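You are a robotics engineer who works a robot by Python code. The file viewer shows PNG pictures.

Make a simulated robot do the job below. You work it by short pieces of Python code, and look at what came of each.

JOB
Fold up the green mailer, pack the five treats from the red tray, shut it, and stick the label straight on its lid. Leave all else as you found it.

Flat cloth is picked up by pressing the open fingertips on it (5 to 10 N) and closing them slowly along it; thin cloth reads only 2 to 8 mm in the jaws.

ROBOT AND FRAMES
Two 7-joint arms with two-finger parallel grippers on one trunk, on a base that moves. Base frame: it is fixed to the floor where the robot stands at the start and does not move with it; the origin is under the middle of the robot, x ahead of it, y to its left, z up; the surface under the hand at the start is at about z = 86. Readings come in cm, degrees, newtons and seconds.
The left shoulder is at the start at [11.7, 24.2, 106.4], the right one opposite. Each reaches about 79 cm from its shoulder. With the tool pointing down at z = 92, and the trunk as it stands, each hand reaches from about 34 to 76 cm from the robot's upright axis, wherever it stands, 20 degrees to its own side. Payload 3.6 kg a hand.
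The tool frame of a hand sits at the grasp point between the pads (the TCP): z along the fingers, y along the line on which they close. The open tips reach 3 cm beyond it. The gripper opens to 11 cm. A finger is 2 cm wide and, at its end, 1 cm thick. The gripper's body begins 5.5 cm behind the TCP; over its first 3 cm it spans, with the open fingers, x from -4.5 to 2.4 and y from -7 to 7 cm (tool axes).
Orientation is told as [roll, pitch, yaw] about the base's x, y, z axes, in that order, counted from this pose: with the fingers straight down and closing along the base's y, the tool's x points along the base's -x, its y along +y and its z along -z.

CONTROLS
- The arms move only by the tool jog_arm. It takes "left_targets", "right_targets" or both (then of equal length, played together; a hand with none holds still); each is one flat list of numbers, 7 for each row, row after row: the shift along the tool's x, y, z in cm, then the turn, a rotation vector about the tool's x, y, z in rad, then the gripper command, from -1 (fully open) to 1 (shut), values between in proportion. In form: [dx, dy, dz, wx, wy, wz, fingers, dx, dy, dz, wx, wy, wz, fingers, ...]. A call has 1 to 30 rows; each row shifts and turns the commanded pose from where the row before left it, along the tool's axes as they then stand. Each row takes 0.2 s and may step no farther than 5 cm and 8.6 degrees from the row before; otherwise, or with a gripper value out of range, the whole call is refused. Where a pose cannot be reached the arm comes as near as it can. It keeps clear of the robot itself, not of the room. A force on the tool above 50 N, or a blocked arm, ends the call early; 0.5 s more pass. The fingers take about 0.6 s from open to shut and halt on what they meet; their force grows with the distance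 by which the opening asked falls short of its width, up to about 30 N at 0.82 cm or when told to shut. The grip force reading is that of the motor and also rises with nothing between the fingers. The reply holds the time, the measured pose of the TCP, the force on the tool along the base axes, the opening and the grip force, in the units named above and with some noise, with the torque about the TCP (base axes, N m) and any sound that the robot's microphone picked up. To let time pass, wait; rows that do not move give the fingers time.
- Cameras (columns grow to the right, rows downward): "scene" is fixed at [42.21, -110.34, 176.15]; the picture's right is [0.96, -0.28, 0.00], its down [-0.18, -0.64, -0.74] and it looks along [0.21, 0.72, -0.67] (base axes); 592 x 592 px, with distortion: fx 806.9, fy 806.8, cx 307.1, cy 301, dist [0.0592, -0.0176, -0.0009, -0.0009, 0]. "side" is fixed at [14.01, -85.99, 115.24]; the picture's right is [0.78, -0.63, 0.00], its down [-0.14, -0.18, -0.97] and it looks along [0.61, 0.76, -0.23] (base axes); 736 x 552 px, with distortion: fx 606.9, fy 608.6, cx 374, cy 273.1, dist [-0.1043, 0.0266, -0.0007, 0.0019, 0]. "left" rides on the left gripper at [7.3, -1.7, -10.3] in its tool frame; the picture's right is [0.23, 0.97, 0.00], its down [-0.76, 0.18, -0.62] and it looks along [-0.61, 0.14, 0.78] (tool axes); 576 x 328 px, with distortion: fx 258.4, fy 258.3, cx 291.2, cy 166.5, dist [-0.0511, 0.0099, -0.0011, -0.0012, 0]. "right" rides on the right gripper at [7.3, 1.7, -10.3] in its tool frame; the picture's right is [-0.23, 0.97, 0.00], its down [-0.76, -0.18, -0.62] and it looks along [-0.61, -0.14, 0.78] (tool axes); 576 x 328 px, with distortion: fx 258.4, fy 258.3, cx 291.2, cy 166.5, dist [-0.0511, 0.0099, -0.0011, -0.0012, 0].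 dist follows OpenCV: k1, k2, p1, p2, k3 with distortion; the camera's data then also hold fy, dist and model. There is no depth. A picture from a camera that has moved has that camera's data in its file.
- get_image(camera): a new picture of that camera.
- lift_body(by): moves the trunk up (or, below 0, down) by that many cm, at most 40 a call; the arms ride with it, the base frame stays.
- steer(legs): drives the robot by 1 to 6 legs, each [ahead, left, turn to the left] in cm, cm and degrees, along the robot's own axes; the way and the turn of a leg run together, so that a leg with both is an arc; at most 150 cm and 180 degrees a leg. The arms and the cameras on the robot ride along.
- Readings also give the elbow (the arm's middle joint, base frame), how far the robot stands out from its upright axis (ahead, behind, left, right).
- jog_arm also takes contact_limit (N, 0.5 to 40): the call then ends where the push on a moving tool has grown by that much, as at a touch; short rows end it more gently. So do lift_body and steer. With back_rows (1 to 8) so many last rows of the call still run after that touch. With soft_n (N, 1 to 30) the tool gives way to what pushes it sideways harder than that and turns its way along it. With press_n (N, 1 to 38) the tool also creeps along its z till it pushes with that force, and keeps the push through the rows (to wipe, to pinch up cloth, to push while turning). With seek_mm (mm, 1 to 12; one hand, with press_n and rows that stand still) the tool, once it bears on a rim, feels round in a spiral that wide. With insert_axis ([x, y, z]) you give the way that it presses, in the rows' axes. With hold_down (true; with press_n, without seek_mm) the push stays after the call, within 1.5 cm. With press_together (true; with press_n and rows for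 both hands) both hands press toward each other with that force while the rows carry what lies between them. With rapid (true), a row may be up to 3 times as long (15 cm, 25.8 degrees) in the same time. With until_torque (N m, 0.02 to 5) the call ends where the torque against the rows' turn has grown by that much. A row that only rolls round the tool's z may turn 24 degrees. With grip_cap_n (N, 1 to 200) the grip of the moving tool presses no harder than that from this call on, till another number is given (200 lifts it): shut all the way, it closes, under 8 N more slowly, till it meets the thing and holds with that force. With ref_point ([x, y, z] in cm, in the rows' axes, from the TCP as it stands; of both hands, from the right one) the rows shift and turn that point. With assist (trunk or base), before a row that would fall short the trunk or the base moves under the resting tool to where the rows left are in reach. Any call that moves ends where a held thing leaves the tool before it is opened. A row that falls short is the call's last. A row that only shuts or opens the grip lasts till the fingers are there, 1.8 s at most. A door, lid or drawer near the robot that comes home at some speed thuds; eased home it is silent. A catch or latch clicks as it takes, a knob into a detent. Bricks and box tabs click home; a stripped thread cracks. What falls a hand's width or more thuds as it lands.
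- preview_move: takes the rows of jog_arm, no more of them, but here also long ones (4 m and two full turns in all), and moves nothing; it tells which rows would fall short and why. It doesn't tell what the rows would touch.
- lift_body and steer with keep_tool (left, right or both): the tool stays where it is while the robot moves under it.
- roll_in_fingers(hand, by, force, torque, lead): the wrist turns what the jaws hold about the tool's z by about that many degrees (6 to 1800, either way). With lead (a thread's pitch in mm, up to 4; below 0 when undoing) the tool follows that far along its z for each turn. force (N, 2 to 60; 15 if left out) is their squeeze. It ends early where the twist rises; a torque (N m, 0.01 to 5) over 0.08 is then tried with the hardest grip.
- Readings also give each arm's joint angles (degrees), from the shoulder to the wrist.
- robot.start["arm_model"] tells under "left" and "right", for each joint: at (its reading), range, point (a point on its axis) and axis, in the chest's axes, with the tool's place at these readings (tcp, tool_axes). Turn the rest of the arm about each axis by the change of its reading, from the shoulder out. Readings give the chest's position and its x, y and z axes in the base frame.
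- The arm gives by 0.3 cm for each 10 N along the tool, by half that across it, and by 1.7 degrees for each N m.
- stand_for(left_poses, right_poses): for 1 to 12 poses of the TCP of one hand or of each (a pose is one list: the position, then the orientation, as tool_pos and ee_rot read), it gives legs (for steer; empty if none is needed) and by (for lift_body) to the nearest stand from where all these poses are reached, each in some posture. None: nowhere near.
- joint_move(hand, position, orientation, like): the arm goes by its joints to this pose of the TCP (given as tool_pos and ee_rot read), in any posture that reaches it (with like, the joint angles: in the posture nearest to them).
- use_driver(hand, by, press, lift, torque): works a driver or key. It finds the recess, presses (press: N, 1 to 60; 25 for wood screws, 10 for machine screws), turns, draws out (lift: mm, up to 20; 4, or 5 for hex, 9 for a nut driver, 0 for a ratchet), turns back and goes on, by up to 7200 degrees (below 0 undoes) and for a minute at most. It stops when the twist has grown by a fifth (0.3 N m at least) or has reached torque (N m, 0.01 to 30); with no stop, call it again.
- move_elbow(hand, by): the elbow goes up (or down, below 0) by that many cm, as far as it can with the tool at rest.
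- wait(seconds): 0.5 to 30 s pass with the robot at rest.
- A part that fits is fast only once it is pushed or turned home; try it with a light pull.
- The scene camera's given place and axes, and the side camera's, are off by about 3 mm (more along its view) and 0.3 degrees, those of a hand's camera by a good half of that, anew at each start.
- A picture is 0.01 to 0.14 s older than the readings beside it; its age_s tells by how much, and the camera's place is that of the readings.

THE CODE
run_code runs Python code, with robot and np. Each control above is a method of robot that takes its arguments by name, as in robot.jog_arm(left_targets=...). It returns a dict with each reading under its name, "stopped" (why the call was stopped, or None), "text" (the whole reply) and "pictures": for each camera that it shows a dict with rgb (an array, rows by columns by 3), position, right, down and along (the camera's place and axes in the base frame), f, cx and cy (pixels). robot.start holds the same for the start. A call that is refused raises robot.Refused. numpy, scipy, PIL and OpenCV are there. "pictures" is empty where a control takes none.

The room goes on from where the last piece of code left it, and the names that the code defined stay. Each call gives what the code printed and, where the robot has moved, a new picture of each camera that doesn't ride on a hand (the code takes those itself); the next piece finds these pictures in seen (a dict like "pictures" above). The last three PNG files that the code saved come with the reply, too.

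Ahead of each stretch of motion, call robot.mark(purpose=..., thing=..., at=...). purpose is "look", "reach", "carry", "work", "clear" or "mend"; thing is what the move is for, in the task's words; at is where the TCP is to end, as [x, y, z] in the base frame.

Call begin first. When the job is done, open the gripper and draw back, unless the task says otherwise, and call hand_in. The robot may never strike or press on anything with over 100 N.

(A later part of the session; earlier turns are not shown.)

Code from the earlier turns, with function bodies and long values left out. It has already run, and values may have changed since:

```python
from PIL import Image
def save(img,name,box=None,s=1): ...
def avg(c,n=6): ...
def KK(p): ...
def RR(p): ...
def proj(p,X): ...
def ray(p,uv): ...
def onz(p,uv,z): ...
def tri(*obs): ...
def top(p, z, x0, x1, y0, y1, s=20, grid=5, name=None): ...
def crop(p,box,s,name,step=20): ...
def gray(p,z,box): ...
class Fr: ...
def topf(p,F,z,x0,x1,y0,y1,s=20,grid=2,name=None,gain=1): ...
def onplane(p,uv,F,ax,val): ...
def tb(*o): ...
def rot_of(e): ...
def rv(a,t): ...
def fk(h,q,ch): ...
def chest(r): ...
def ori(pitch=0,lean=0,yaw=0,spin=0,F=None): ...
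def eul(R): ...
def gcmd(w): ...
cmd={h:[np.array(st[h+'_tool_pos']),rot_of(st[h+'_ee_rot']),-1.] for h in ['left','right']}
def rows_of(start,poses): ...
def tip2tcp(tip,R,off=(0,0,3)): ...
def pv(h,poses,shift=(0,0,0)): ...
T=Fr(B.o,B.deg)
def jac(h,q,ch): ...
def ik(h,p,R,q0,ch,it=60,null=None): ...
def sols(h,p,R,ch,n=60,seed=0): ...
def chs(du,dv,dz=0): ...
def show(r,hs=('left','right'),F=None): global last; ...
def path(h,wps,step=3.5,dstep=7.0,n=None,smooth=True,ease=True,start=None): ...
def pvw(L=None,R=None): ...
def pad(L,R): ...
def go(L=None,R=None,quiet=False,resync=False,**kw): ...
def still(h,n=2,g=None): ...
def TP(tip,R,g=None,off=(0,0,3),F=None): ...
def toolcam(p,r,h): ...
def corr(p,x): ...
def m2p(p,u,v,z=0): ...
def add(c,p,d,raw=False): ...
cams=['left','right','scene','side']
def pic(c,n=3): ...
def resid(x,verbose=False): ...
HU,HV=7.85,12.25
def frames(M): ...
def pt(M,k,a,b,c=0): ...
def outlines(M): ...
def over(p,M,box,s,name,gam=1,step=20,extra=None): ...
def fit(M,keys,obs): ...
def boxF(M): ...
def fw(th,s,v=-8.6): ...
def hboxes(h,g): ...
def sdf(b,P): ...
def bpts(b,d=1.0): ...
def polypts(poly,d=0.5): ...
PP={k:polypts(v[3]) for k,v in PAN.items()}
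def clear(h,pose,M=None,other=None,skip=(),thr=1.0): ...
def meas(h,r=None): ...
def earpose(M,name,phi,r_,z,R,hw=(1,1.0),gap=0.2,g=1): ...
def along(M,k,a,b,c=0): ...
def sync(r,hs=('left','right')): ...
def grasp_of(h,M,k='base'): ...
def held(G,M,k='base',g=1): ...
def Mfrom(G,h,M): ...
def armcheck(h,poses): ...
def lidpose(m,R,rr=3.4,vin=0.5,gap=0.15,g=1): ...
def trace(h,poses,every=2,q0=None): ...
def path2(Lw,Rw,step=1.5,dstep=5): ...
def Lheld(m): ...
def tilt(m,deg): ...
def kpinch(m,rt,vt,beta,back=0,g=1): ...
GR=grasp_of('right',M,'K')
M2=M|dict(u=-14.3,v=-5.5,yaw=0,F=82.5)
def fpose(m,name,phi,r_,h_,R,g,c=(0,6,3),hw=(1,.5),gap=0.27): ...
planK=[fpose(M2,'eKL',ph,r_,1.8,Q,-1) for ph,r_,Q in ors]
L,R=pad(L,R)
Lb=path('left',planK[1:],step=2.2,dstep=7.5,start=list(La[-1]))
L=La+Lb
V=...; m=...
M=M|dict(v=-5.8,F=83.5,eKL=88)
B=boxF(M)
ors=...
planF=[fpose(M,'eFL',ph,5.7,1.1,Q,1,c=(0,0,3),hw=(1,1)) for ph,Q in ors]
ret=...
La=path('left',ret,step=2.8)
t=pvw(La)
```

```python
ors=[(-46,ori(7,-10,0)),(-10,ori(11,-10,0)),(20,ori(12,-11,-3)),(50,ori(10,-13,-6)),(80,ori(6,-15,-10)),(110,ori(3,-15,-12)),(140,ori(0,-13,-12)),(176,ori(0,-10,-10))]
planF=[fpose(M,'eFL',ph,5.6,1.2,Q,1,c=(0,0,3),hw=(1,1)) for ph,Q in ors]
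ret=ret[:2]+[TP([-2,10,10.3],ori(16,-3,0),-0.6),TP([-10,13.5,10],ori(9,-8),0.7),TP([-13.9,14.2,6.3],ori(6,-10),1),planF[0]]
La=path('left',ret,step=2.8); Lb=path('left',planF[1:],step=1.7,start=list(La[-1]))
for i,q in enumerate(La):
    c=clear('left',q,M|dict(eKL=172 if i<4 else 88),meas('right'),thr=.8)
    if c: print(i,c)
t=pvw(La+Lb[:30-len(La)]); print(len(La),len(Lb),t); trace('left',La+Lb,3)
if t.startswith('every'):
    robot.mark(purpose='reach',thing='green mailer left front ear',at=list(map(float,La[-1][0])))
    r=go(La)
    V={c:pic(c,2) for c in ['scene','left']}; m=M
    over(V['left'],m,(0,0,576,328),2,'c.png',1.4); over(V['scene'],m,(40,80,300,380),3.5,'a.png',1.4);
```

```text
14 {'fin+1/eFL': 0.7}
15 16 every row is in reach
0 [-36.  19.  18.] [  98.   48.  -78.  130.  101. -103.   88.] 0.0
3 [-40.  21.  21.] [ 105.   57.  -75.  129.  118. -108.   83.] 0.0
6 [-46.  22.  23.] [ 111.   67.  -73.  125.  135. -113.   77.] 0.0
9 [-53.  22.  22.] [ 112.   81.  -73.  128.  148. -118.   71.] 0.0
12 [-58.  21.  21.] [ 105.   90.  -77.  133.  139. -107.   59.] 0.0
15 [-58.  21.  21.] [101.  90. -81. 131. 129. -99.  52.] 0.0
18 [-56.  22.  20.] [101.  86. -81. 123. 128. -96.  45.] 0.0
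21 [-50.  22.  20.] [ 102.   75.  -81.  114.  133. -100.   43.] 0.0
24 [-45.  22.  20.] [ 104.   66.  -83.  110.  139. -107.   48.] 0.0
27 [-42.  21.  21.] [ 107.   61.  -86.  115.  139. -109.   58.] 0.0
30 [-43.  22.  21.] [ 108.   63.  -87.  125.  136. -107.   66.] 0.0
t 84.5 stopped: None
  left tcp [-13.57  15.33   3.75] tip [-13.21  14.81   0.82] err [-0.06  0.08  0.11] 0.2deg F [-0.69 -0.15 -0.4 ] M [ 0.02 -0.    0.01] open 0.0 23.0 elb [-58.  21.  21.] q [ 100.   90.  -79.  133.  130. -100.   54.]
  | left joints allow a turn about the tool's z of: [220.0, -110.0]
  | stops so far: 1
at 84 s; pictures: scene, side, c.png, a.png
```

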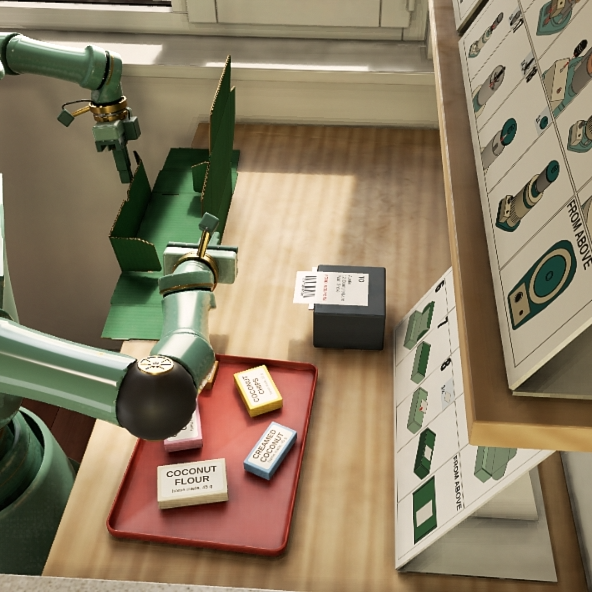

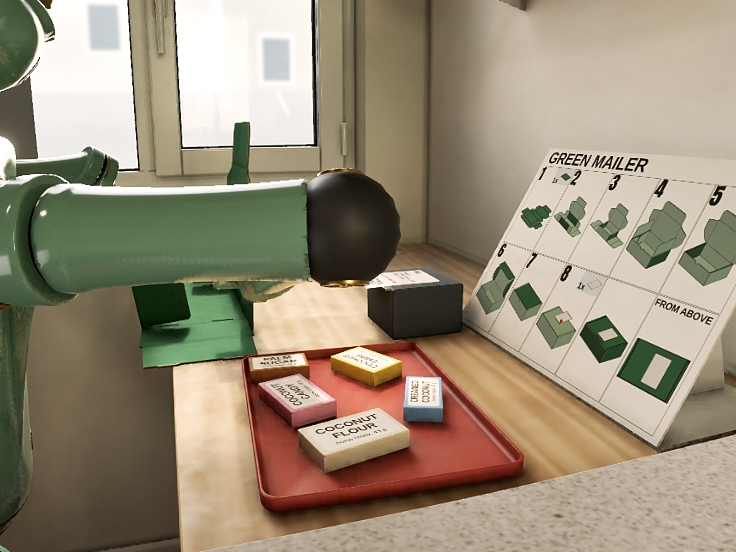

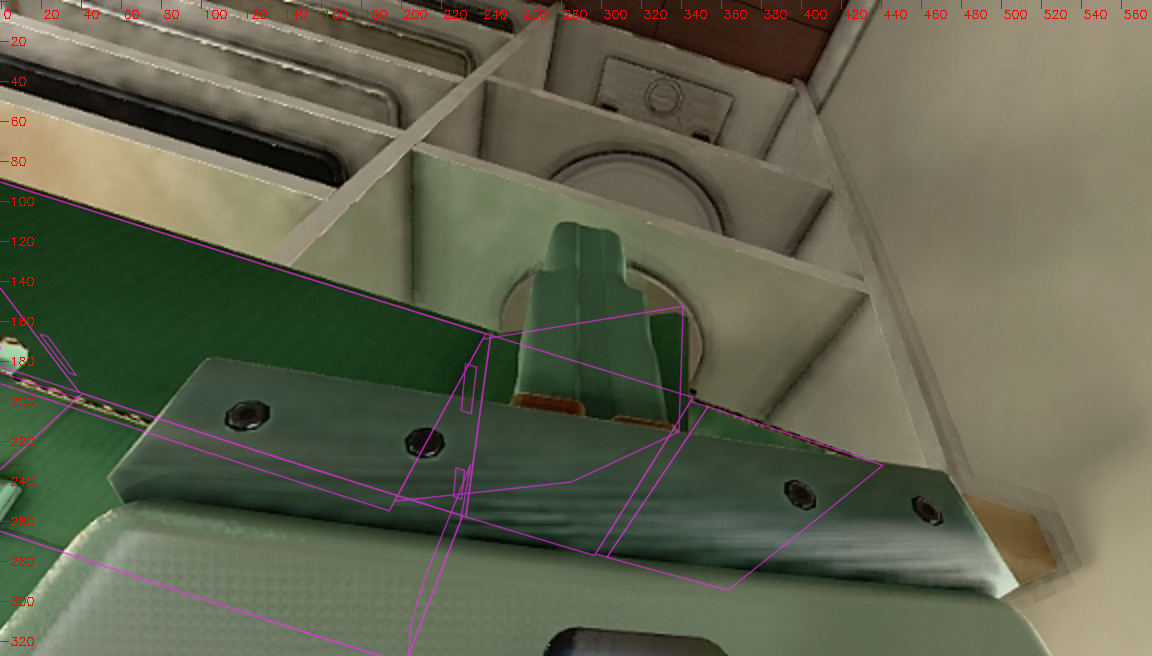

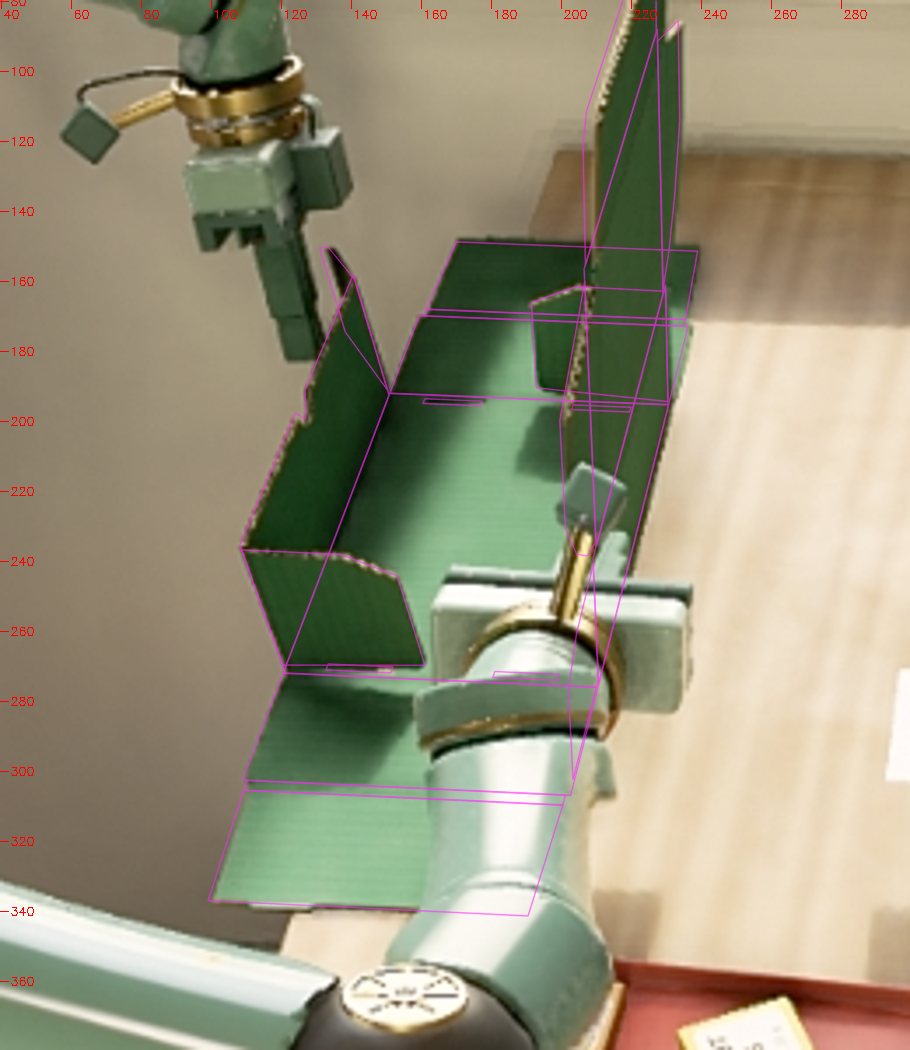

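```python
robot.mark(purpose='work',thing='green mailer left front ear',at=list(map(float,Lb[-1][0])))
Lb=path('left',planF[1:],step=1.7)
r=go(Lb+[Lb[-1]]); show(r,['right'])
V={c:pic(c,2) for c in ['left']}
over(V['left'],M|dict(eFL=172),(0,0,576,328),2,'b.png',1.4)
M['eFL']=88
def touch(h,m,panels,c,n,R,g,ref,gap=0.14,parts=('tip','fin','brk'),only=None):
    """tool point ref starts at c+5n and slides along -n till the fingers meet the panels"""
    Fm=frames(m); P=np.vstack([PP[k]@Fm[k][1].T+Fm[k][0] for k in panels]); P=P[np.linalg.norm(P-c,axis=1)<14]
    bx=[b for k,b in hboxes(h,g).items() if k.startswith(parts) and (only is None or k.endswith(only))]
    for d in np.arange(5,-2,-0.04):
        p=c+n*d-R@np.array(ref,float); Pl=(P-p)@R
        if min(sdf(b,Pl).min() for b in bx)<gap: break
    return (p,R,g)
def sidepose(h,m,s,d,ub,R,g,ref,only=None):
    o,Q=frames(m)['I'+s]; b=-ub if s=='L' else ub
    return touch(h,m,['I'+s,'S'+s,'W'+s],o+Q@np.array([d,b,0]),-Q[:,2],R,g,ref,only=only)
Rs=ori(42,0,0)
s0=sidepose('left',M,'L',4.8,-5.2,Rs,1,(0,0,3)); print(B.l(s0[0]+3*Rs[:,2]),clear('left',s0,M,thr=1.5))
ret=[fpose(M,'eFL',140,6.3,2.2,ori(0,-12,-10),1,c=(0,0,3),hw=(1,1)),fpose(M,'eFL',100,6.8,4.5,ori(4,-12,-8),1,c=(0,0,3),hw=(1,1)),TP([-4.5,18,7],ori(15,-8,-4),1),TP([-9.8,24,3],ori(33,-2,0),1),(s0[0]+B.R@np.array([-2.8,0,-0.4]),Rs,1),(s0[0]+B.R@np.array([-0.4,0,-0.9]),Rs,1)]
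La=path('left',ret,step=2.6)
for i,q in enumerate(La):
    c=clear('left',q,M|dict(eFL=172 if i<4 else 88),meas('right'),thr=.8)
    if c: print(i,c)
t=pvw(La); print(len(La),t,armcheck('left',La))
```

```text
t 88.3 stopped: None
  left tcp [-6.04  7.04  4.6 ] tip [-6.12  6.53  1.65] err [ 0.03 -0.03  0.15] 0.1deg F [0.05 0.44 0.6 ] M [ 0.01 -0.02 -0.04] open 0.0 22.7 elb [-43.  22.  22.] q [ 110.   63.  -88.  125.  137. -106.   66.]
  | left joints allow a turn about the tool's z of: [280.0, -130.0]
  | stops so far: 1
t 88.3 stopped: None
  right tcp [  8.39 -12.78   7.78] tip [ 8.34 -9.89  6.99] err [ 0.05 -0.01  0.04] 0.4deg F [-0.13 -0.8  -0.7 ] M [0.24 0.08 0.14] open 0.31 29.9 elb [ -3. -64.  21.] q [ 112.   44. -112.  125.  -11.  -12.  -74.]
  | left joints allow a turn about the tool's z of: [280.0, -130.0]
  | stops so far: 1
[-5.2  25.7  -4.22] {'fin-1/IL': 0.1, 'fin+1/IL': 0.2, 'tip-1/table': 1.2, 'tip+1/table': 1.2}
4 {'tip-1/eFL': 0.5}
16 every row is in reach left elbow [-66.  18.  20.]..[-41.  22.  22.] clear (5.0, 'sill') ikerr 0.000 q [ 103.   99. -106.  123.   83.  -38.   19.]
at 88 s; pictures: scene, side, b.png
```

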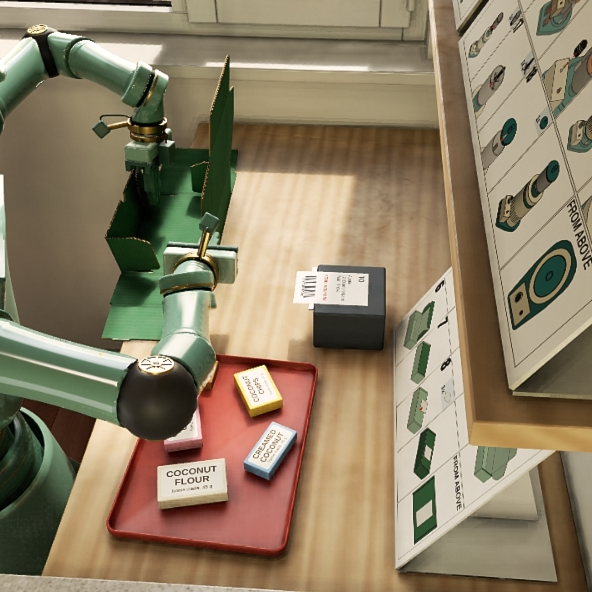

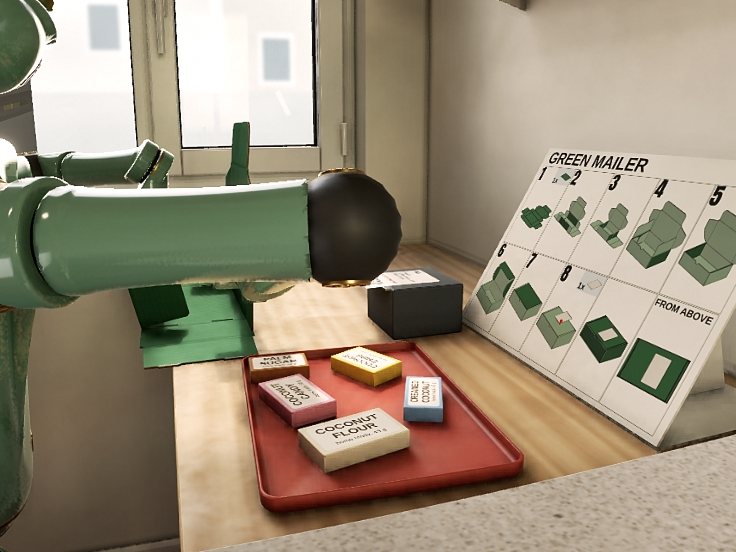

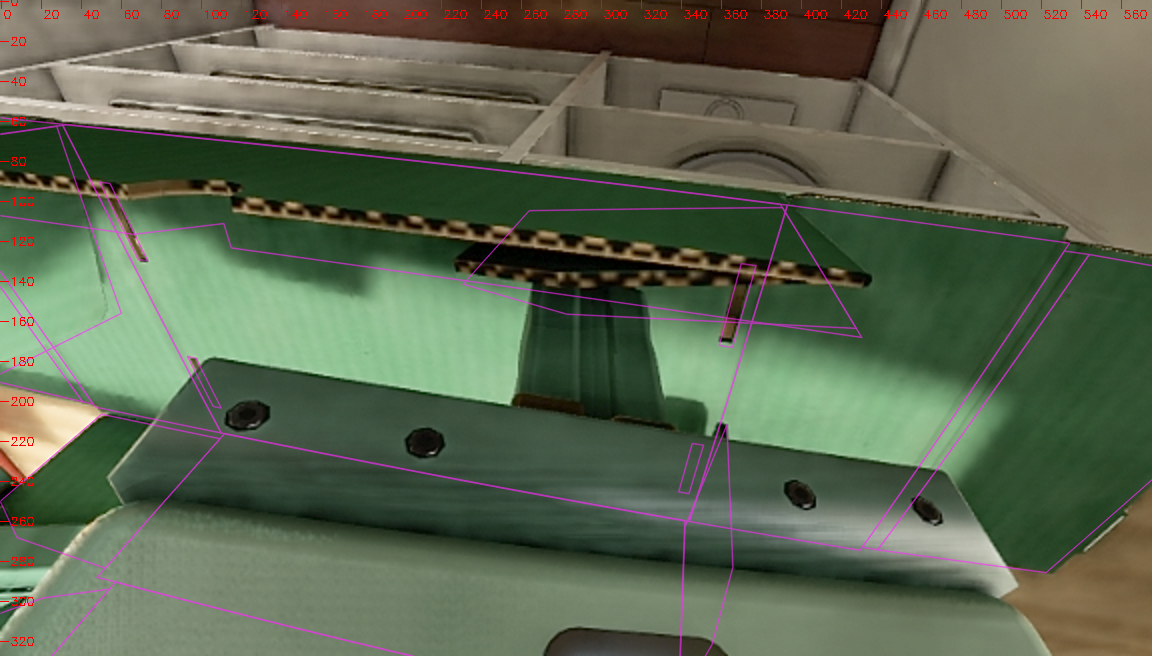

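```python
s0=sidepose('left',M,'L',4.8,-5.7,Rs,1,(0,0,3)); print(B.l(s0[0]+3*Rs[:,2]))
ret=ret[:3]+[TP([-10.0,24,3],ori(33,-2,0),1),(s0[0]+B.R@np.array([-2.6,0,-0.3]),Rs,1),(s0[0]+B.R@np.array([-0.4,0,-0.8]),Rs,1)]
La=path('left',ret,step=2.6)
for i,q in enumerate(La):
    c=clear('left',q,M|dict(eFL=172 if i<4 else 88),meas('right'),thr=.6)
    if c: print(i,c)
t=pvw(La); print(len(La),t)
if t.startswith('every'):
    robot.mark(purpose='reach',thing='green mailer left side wall',at=list(map(float,La[-1][0])))
    r=go(La)
    V={c:pic(c,3) for c in cams}; m=M
    over(V['right'],m,(0,0,576,328),2,'b.png',1.4); over(V['left'],m,(0,0,576,328),2,'c.png',1.4); over(V['scene'],m,(40,80,300,380),3.5,'a.png',1.4);
```

```text
[-5.7  25.7  -3.66]
4 {'tip-1/eFL': 0.3}
16 every row is in reach
t 92.0 stopped: None
  left tcp [-7.98 25.79 -2.15] tip [-5.99 25.78 -4.39] err [0.12 0.09 0.08] 0.5deg F [-0.76  0.04  0.7 ] M [-0.    0.01  0.  ] open 0.0 23.3 elb [-63.  19.  20.] q [ 100.  100. -101.  124.   86.  -39.   18.]
  | left joints allow a turn about the tool's z of: [190.0, -150.0]
  | stops so far: 1
at 92 s; pictures: scene, side, b.png, c.png, a.png
```

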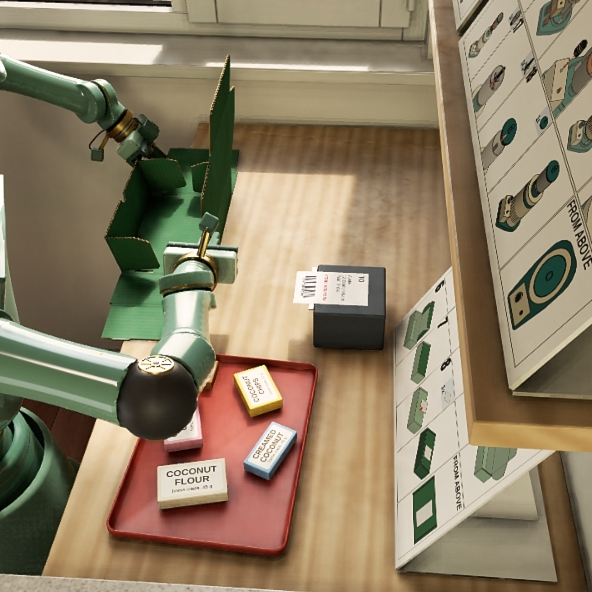

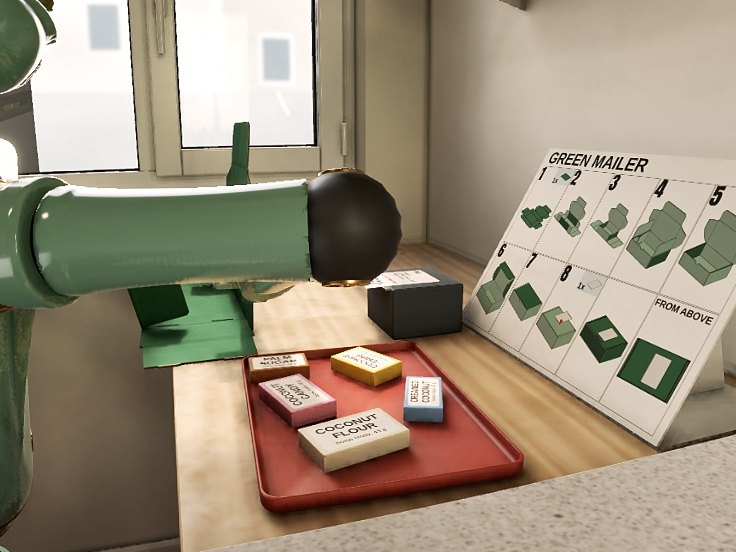

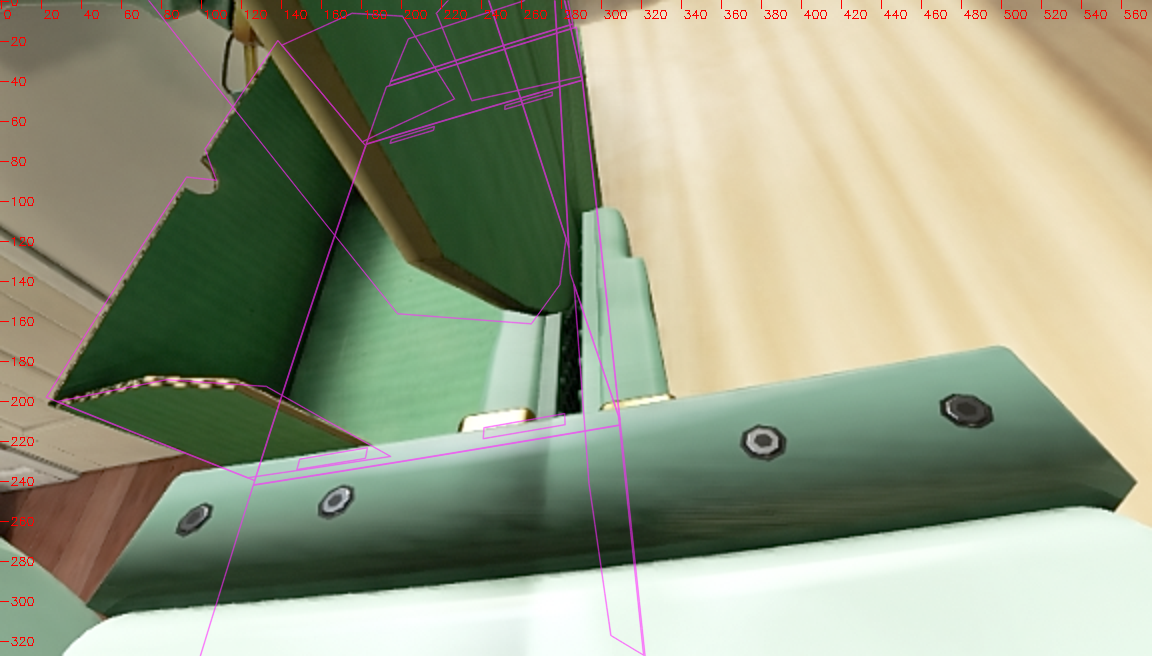

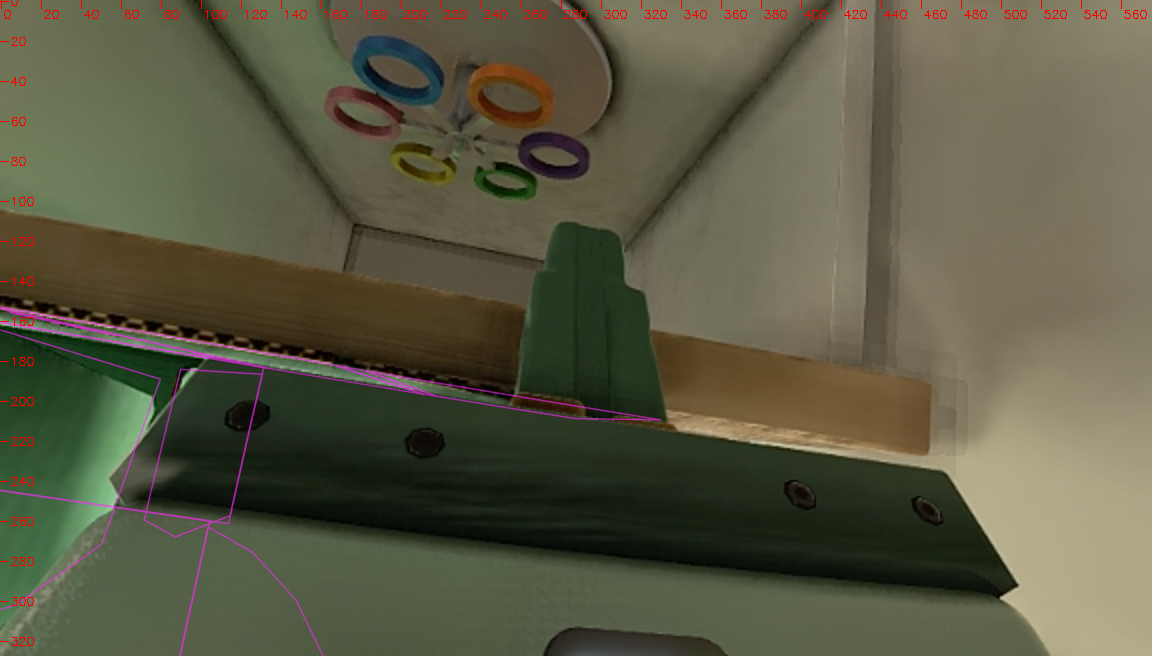

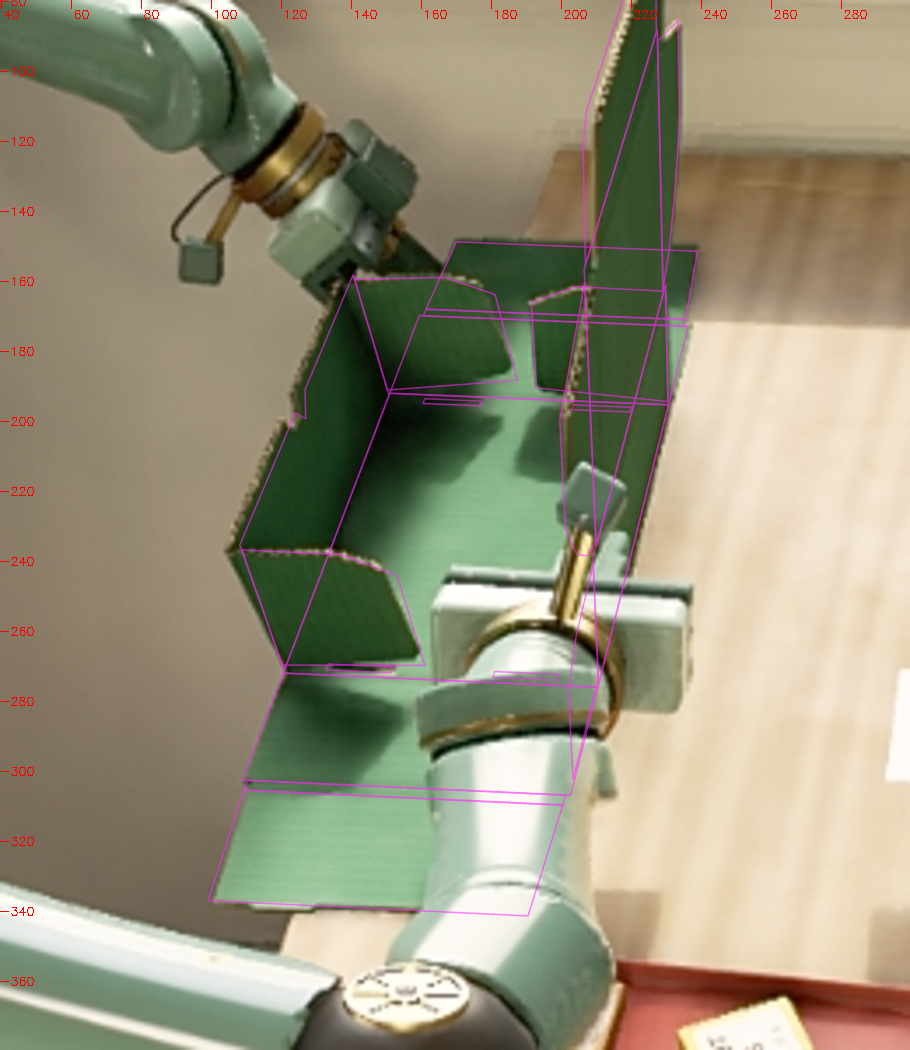

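```python
M=M|dict(F=80,eFL=87,eKL=88)
planW=[]
for th,ub,Q in [(3,-5.7,Rs),(16,-5.7,Rs),(30,-5.7,Rs),(45,-5.6,ori(41,0,0)),(60,-5,ori(37,-3,0)),(75,-3.6,ori(27,-8,0)),(89,-2,ori(15,-12,0))]:
    m=M|dict(WL=th,SL=3,IL=3)
    d=4.8 if th<40 else 4.8+ (th-40)/50*0.6
    ps=sidepose('left',m,'L',d,ub,Q,1,(0,0,3)); planW.append((m,ps))
    print(th,B.l(ps[0]+3*Q[:,2]),clear('left',ps,m,meas('right'),thr=1.5))
L=path('left',[p for m,p in planW[:5]],step=1.5,dstep=5)
t=pvw(L); print(len(L),t,armcheck('left',L))
if t.startswith('every'):
    robot.mark(purpose='work',thing='green mailer left side wall',at=list(map(float,planW[-1][1][0])))
    r=go(L+[L[-1]]); show(r,['right'])
    V={c:pic(c,2) for c in cams}; m=planW[4][0]
    over(V['right'],m,(0,0,576,328),2,'b.png',1.4); over(V['left'],m,(0,0,576,328),2,'c.png',1.4); over(V['scene'],m,(40,60,300,360),3.5,'a.png',1.4);
```

```text
3 [-5.7  26.25 -2.57] {'tip-1/IL': 1.2, 'fin-1/IL': 0.1, 'tip+1/IL': 1.4, 'fin+1/IL': 0.4}
16 [-5.7  26.52  0.57] {'tip-1/IL': 1.3, 'fin-1/IL': 0.1, 'fin+1/IL': 0.6}
30 [-5.7  25.96  4.04] {'tip-1/IL': 1.3, 'fin-1/IL': 0.1, 'fin+1/IL': 0.9}
45 [-5.6  24.29  7.68] {'tip-1/IL': 1.3, 'fin-1/IL': 0.1, 'fin+1/IL': 1.3}
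60 [-5.   21.3  11.01] {'tip-1/IL': 1.0, 'fin-1/IL': 0.1}
75 [-3.6  17.21 13.31] {'tip-1/IL': 0.8, 'fin-1/IL': 0.1}
89 [-2.   13.13 14.22] {'tip-1/IL': 0.1, 'fin-1/IL': 0.5, 'tip+1/IL': 1.1}
14 every row is in reach left elbow [-64.  19.  20.]..[-60.  21.  21.] clear (4.7, 'sill') ikerr 0.000 q [110.  95. -76. 128. 117. -80.  39.]
t 95.4 stopped: None
  left tcp [-6.71 21.49 13.61] tip [-4.89 21.36 11.23] err [0.1  0.07 0.21] 0.3deg F [-2.41  0.18 -0.7 ] M [-0.02  0.03 -0.01] open 0.0 23.0 elb [-60.  20.  21.] q [112.  94. -78. 127. 117. -80.  39.]
  | left joints allow a turn about the tool's z of: [210.0, -130.0]
  | stops so far: 1
t 95.4 stopped: None
  right tcp [  8.54 -12.78   7.89] tip [ 8.55 -9.89  7.1 ] err [ 0.2  -0.01  0.15] 0.9deg F [ 2.93 -0.73  3.  ] M [ 0.07  0.15 -0.43] open 0.31 29.9 elb [ -3. -64.  22.] q [ 112.   44. -112.  125.  -11.  -13.  -74.]
  | left joints allow a turn about the tool's z of: [210.0, -130.0]
  | stops so far: 1
at 95 s; pictures: scene, side, b.png, c.png, a.png
```

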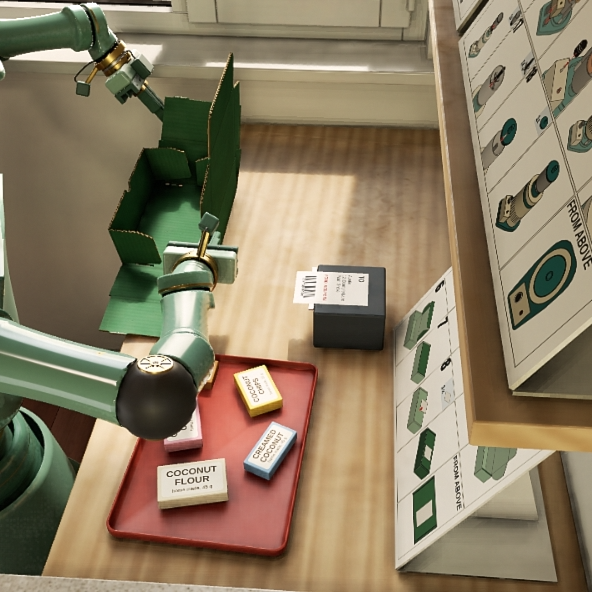

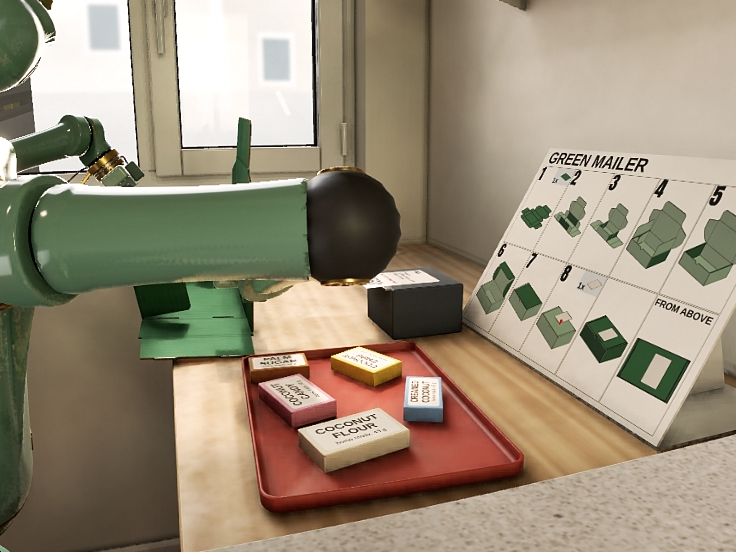

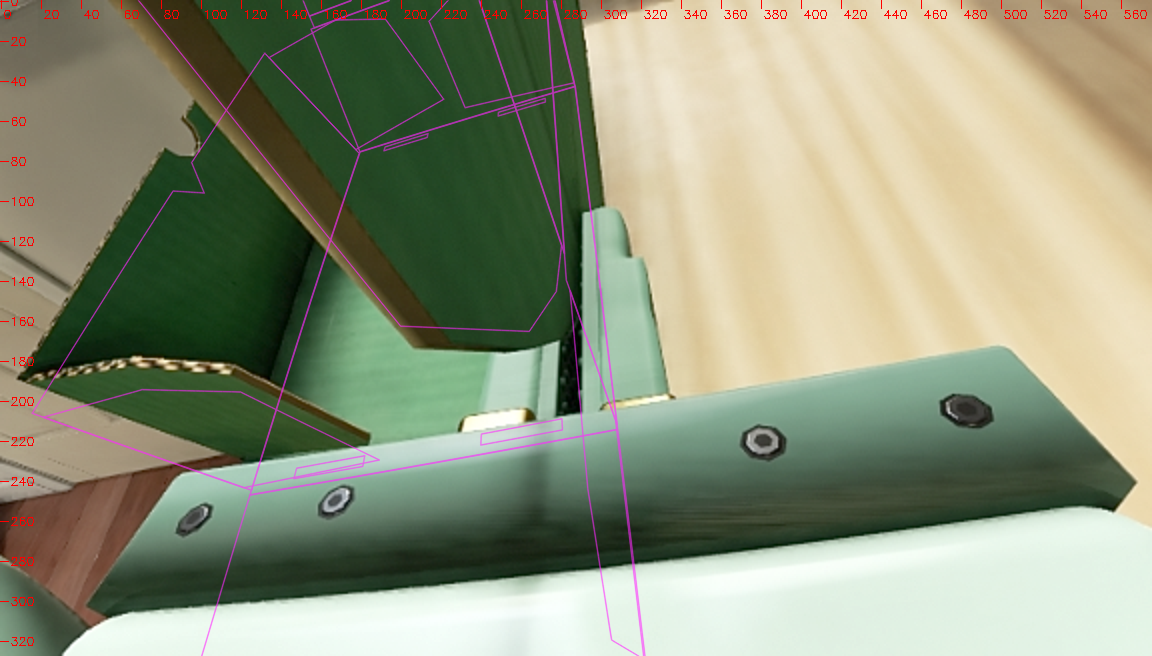

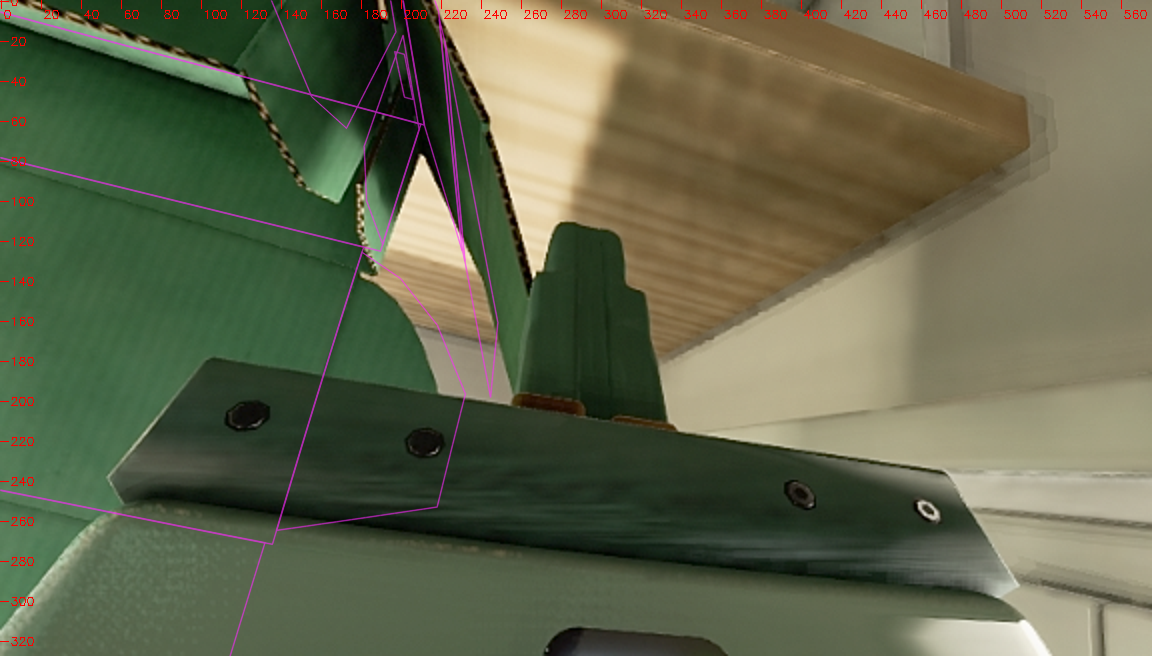

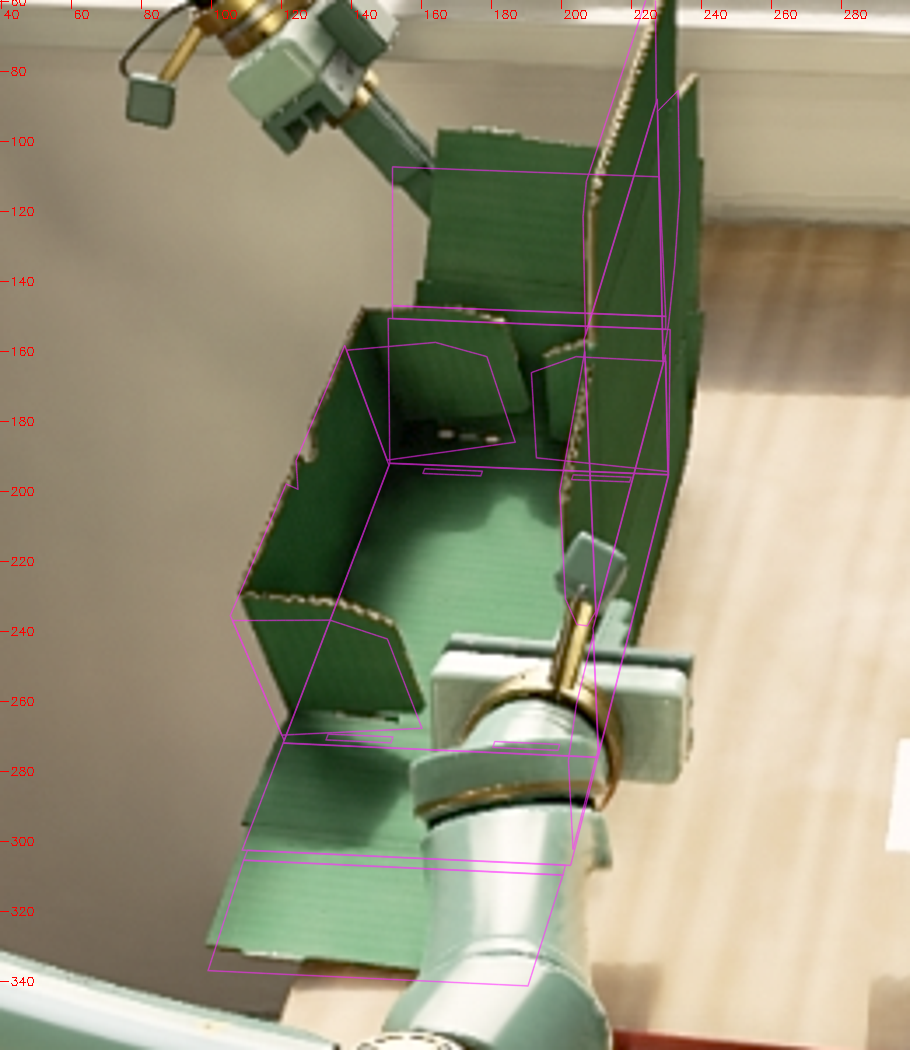

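```python
V['scene']=pic('scene',3)
ob=[(V['scene'],'IL',7.45,7.3,(164.6,96.4)),(V['scene'],'WL',7.95,7.85,(158.6,139.8)),(V['scene'],'F',7.8,-12.05,(143.5,148.1)),(V['scene'],'F',7.8,12.05,(108.4,229.5)),(V['scene'],'IR',7.45,-7.3,(98.4,329.5)),(V['scene'],'WR',7.95,-7.85,(108.9,294.6)),(V['scene'],'base',-4.17,11.63,(173.8,184.4)),(V['scene'],'eKL',7.4,-5.9,(194.9,161.2)),(V['scene'],'dL',7.1,-12.2,(238,80.6)),(V['side'],'IR',7.45,-7.3,(140,357)),
(V['left'],'WL',7.95,7.85,(243,61)),(V['left'],'F',7.8,-12.05,(121,36)),(V['left'],'K',0,12.05,(211,77)),(V['left'],'lid',0,11.15,(180,136)),(V['right'],'F',7.8,12.05,(13,188)),(V['right'],'F',7.8,1.05,(84,75))]
Mw=fit(planW[4][0],['u','v','z','yaw','pitch','roll','K','F','WL','IL','WR'],ob)
print([T.l(pt(Mw,'base',a,b)) for a in (-HU,HU) for b in (-HV,HV)]); print(clear('left',meas('left'),Mw,thr=1)); print(grasp_of('right',Mw,'K'),GR)
over(V['right'],Mw,(0,0,576,328),2,'b.png',1.4); over(V['left'],Mw,(0,0,576,328),2,'c.png',1.4); over(V['scene'],Mw,(40,60,300,360),3.5,'a.png',1.4);
```

```text
{'u': -13.58, 'v': -5.2, 'z': 1.02, 'yaw': -1.62, 'pitch': 3.73, 'roll': 3.2, 'K': 91.2, 'F': 79.6, 'WL': 49.1, 'IL': 7.5, 'WR': 3.97} res [-0.  -0.6  1.  -0.9  1.3 -1.3  1.2 -0.1  0.1 -1.2  0.8 -0.   0.1 -0.3  1.3 -1.  -0.1 -0.8 -0.   0.5 -0.1 -0.4  0.5 -0.4 -0.1 -0.8 -0.9 -0.6 -0.1  2.1 -0.6
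 -1.2]
[array([-21.8 , -17.2 ,   1.05]), array([-21.02,   7.25,   2.42]), array([ -6.14, -17.64,   0.03]), array([-5.36,  6.81,  1.39])]
{'tip-1/IL': -0.0, 'fin-1/IL': 0.3, 'tip+1/IL': 0.7, 'fin+1/IL': 0.7}
(array([  8.01, -12.73,  -0.06]), array([[ 0.95,  0.  , -0.32],
       [ 0.32,  0.02,  0.95],
       [ 0.01, -1.  ,  0.01]])) (array([  7.66, -13.07,  -0.09]), array([[ 0.96,  0.02, -0.26],
       [ 0.26,  0.  ,  0.96],
       [ 0.01, -1.  , -0.  ]]))
at 95 s; pictures: b.png, c.png, a.png
```

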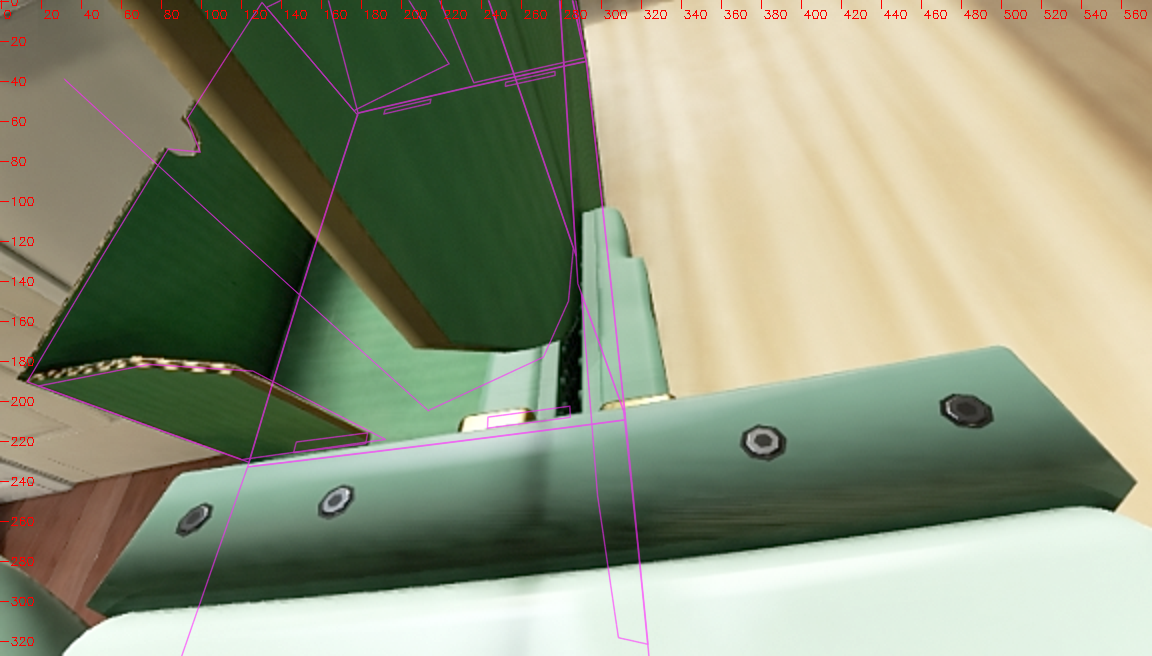

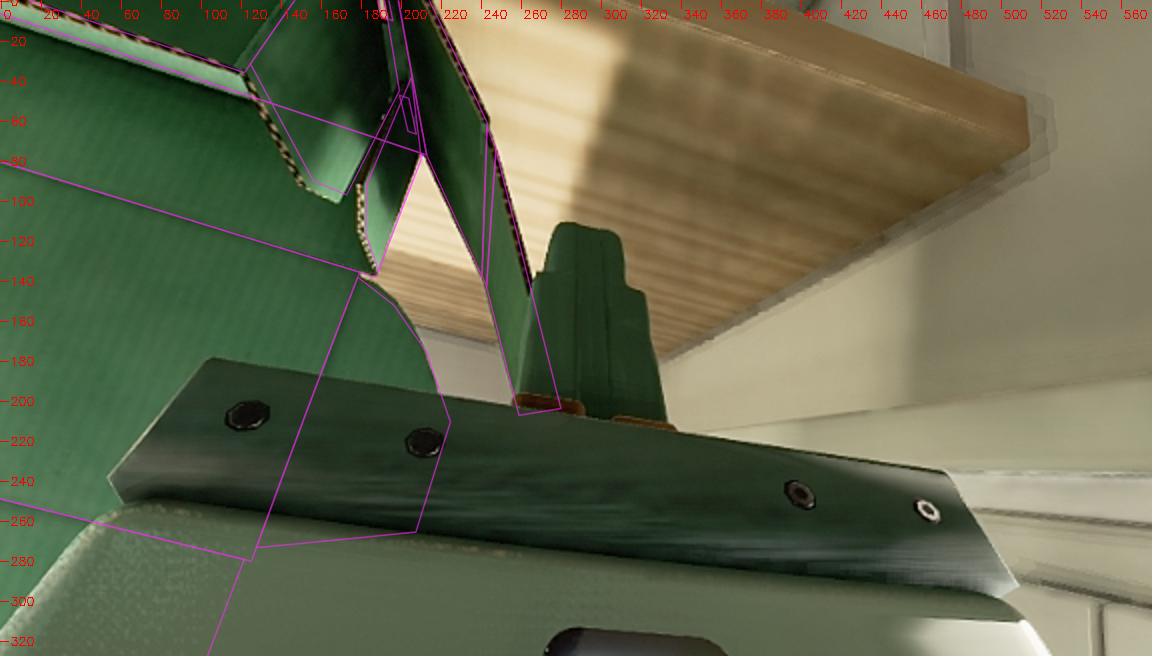

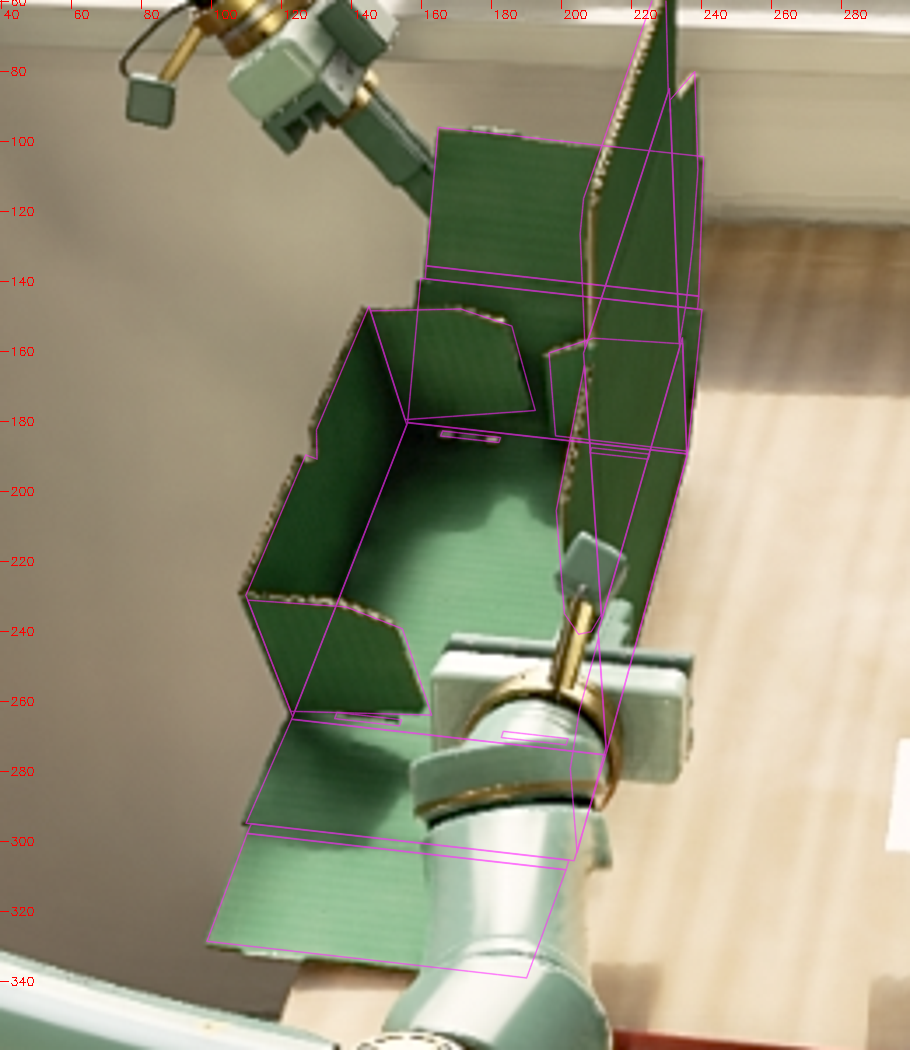

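```python
ps=pic('scene',3); pd=pic('side',3); pl=pic('left',2); pr=pic('right',2)
a=over(ps,Mw,(130,60,450,330),3,'a.png')
b=over(pd,Mw,(130,120,500,400),2.6,'b.png')
c=np.vstack([over(pl,Mw,(0,0,576,328),1.6,None),over(pr,Mw,(0,0,576,328),1.6,None)]); Image.fromarray(c).save('c.png')
for h in 'LR':
    try: print(h,meas(h))
    except Exception as e: print(e)
print(cmd.keys())
```

```text
'L_tool_pos'
'R_tool_pos'
dict_keys(['left', 'right'])
at 95 s; pictures: a.png, b.png, c.png
```

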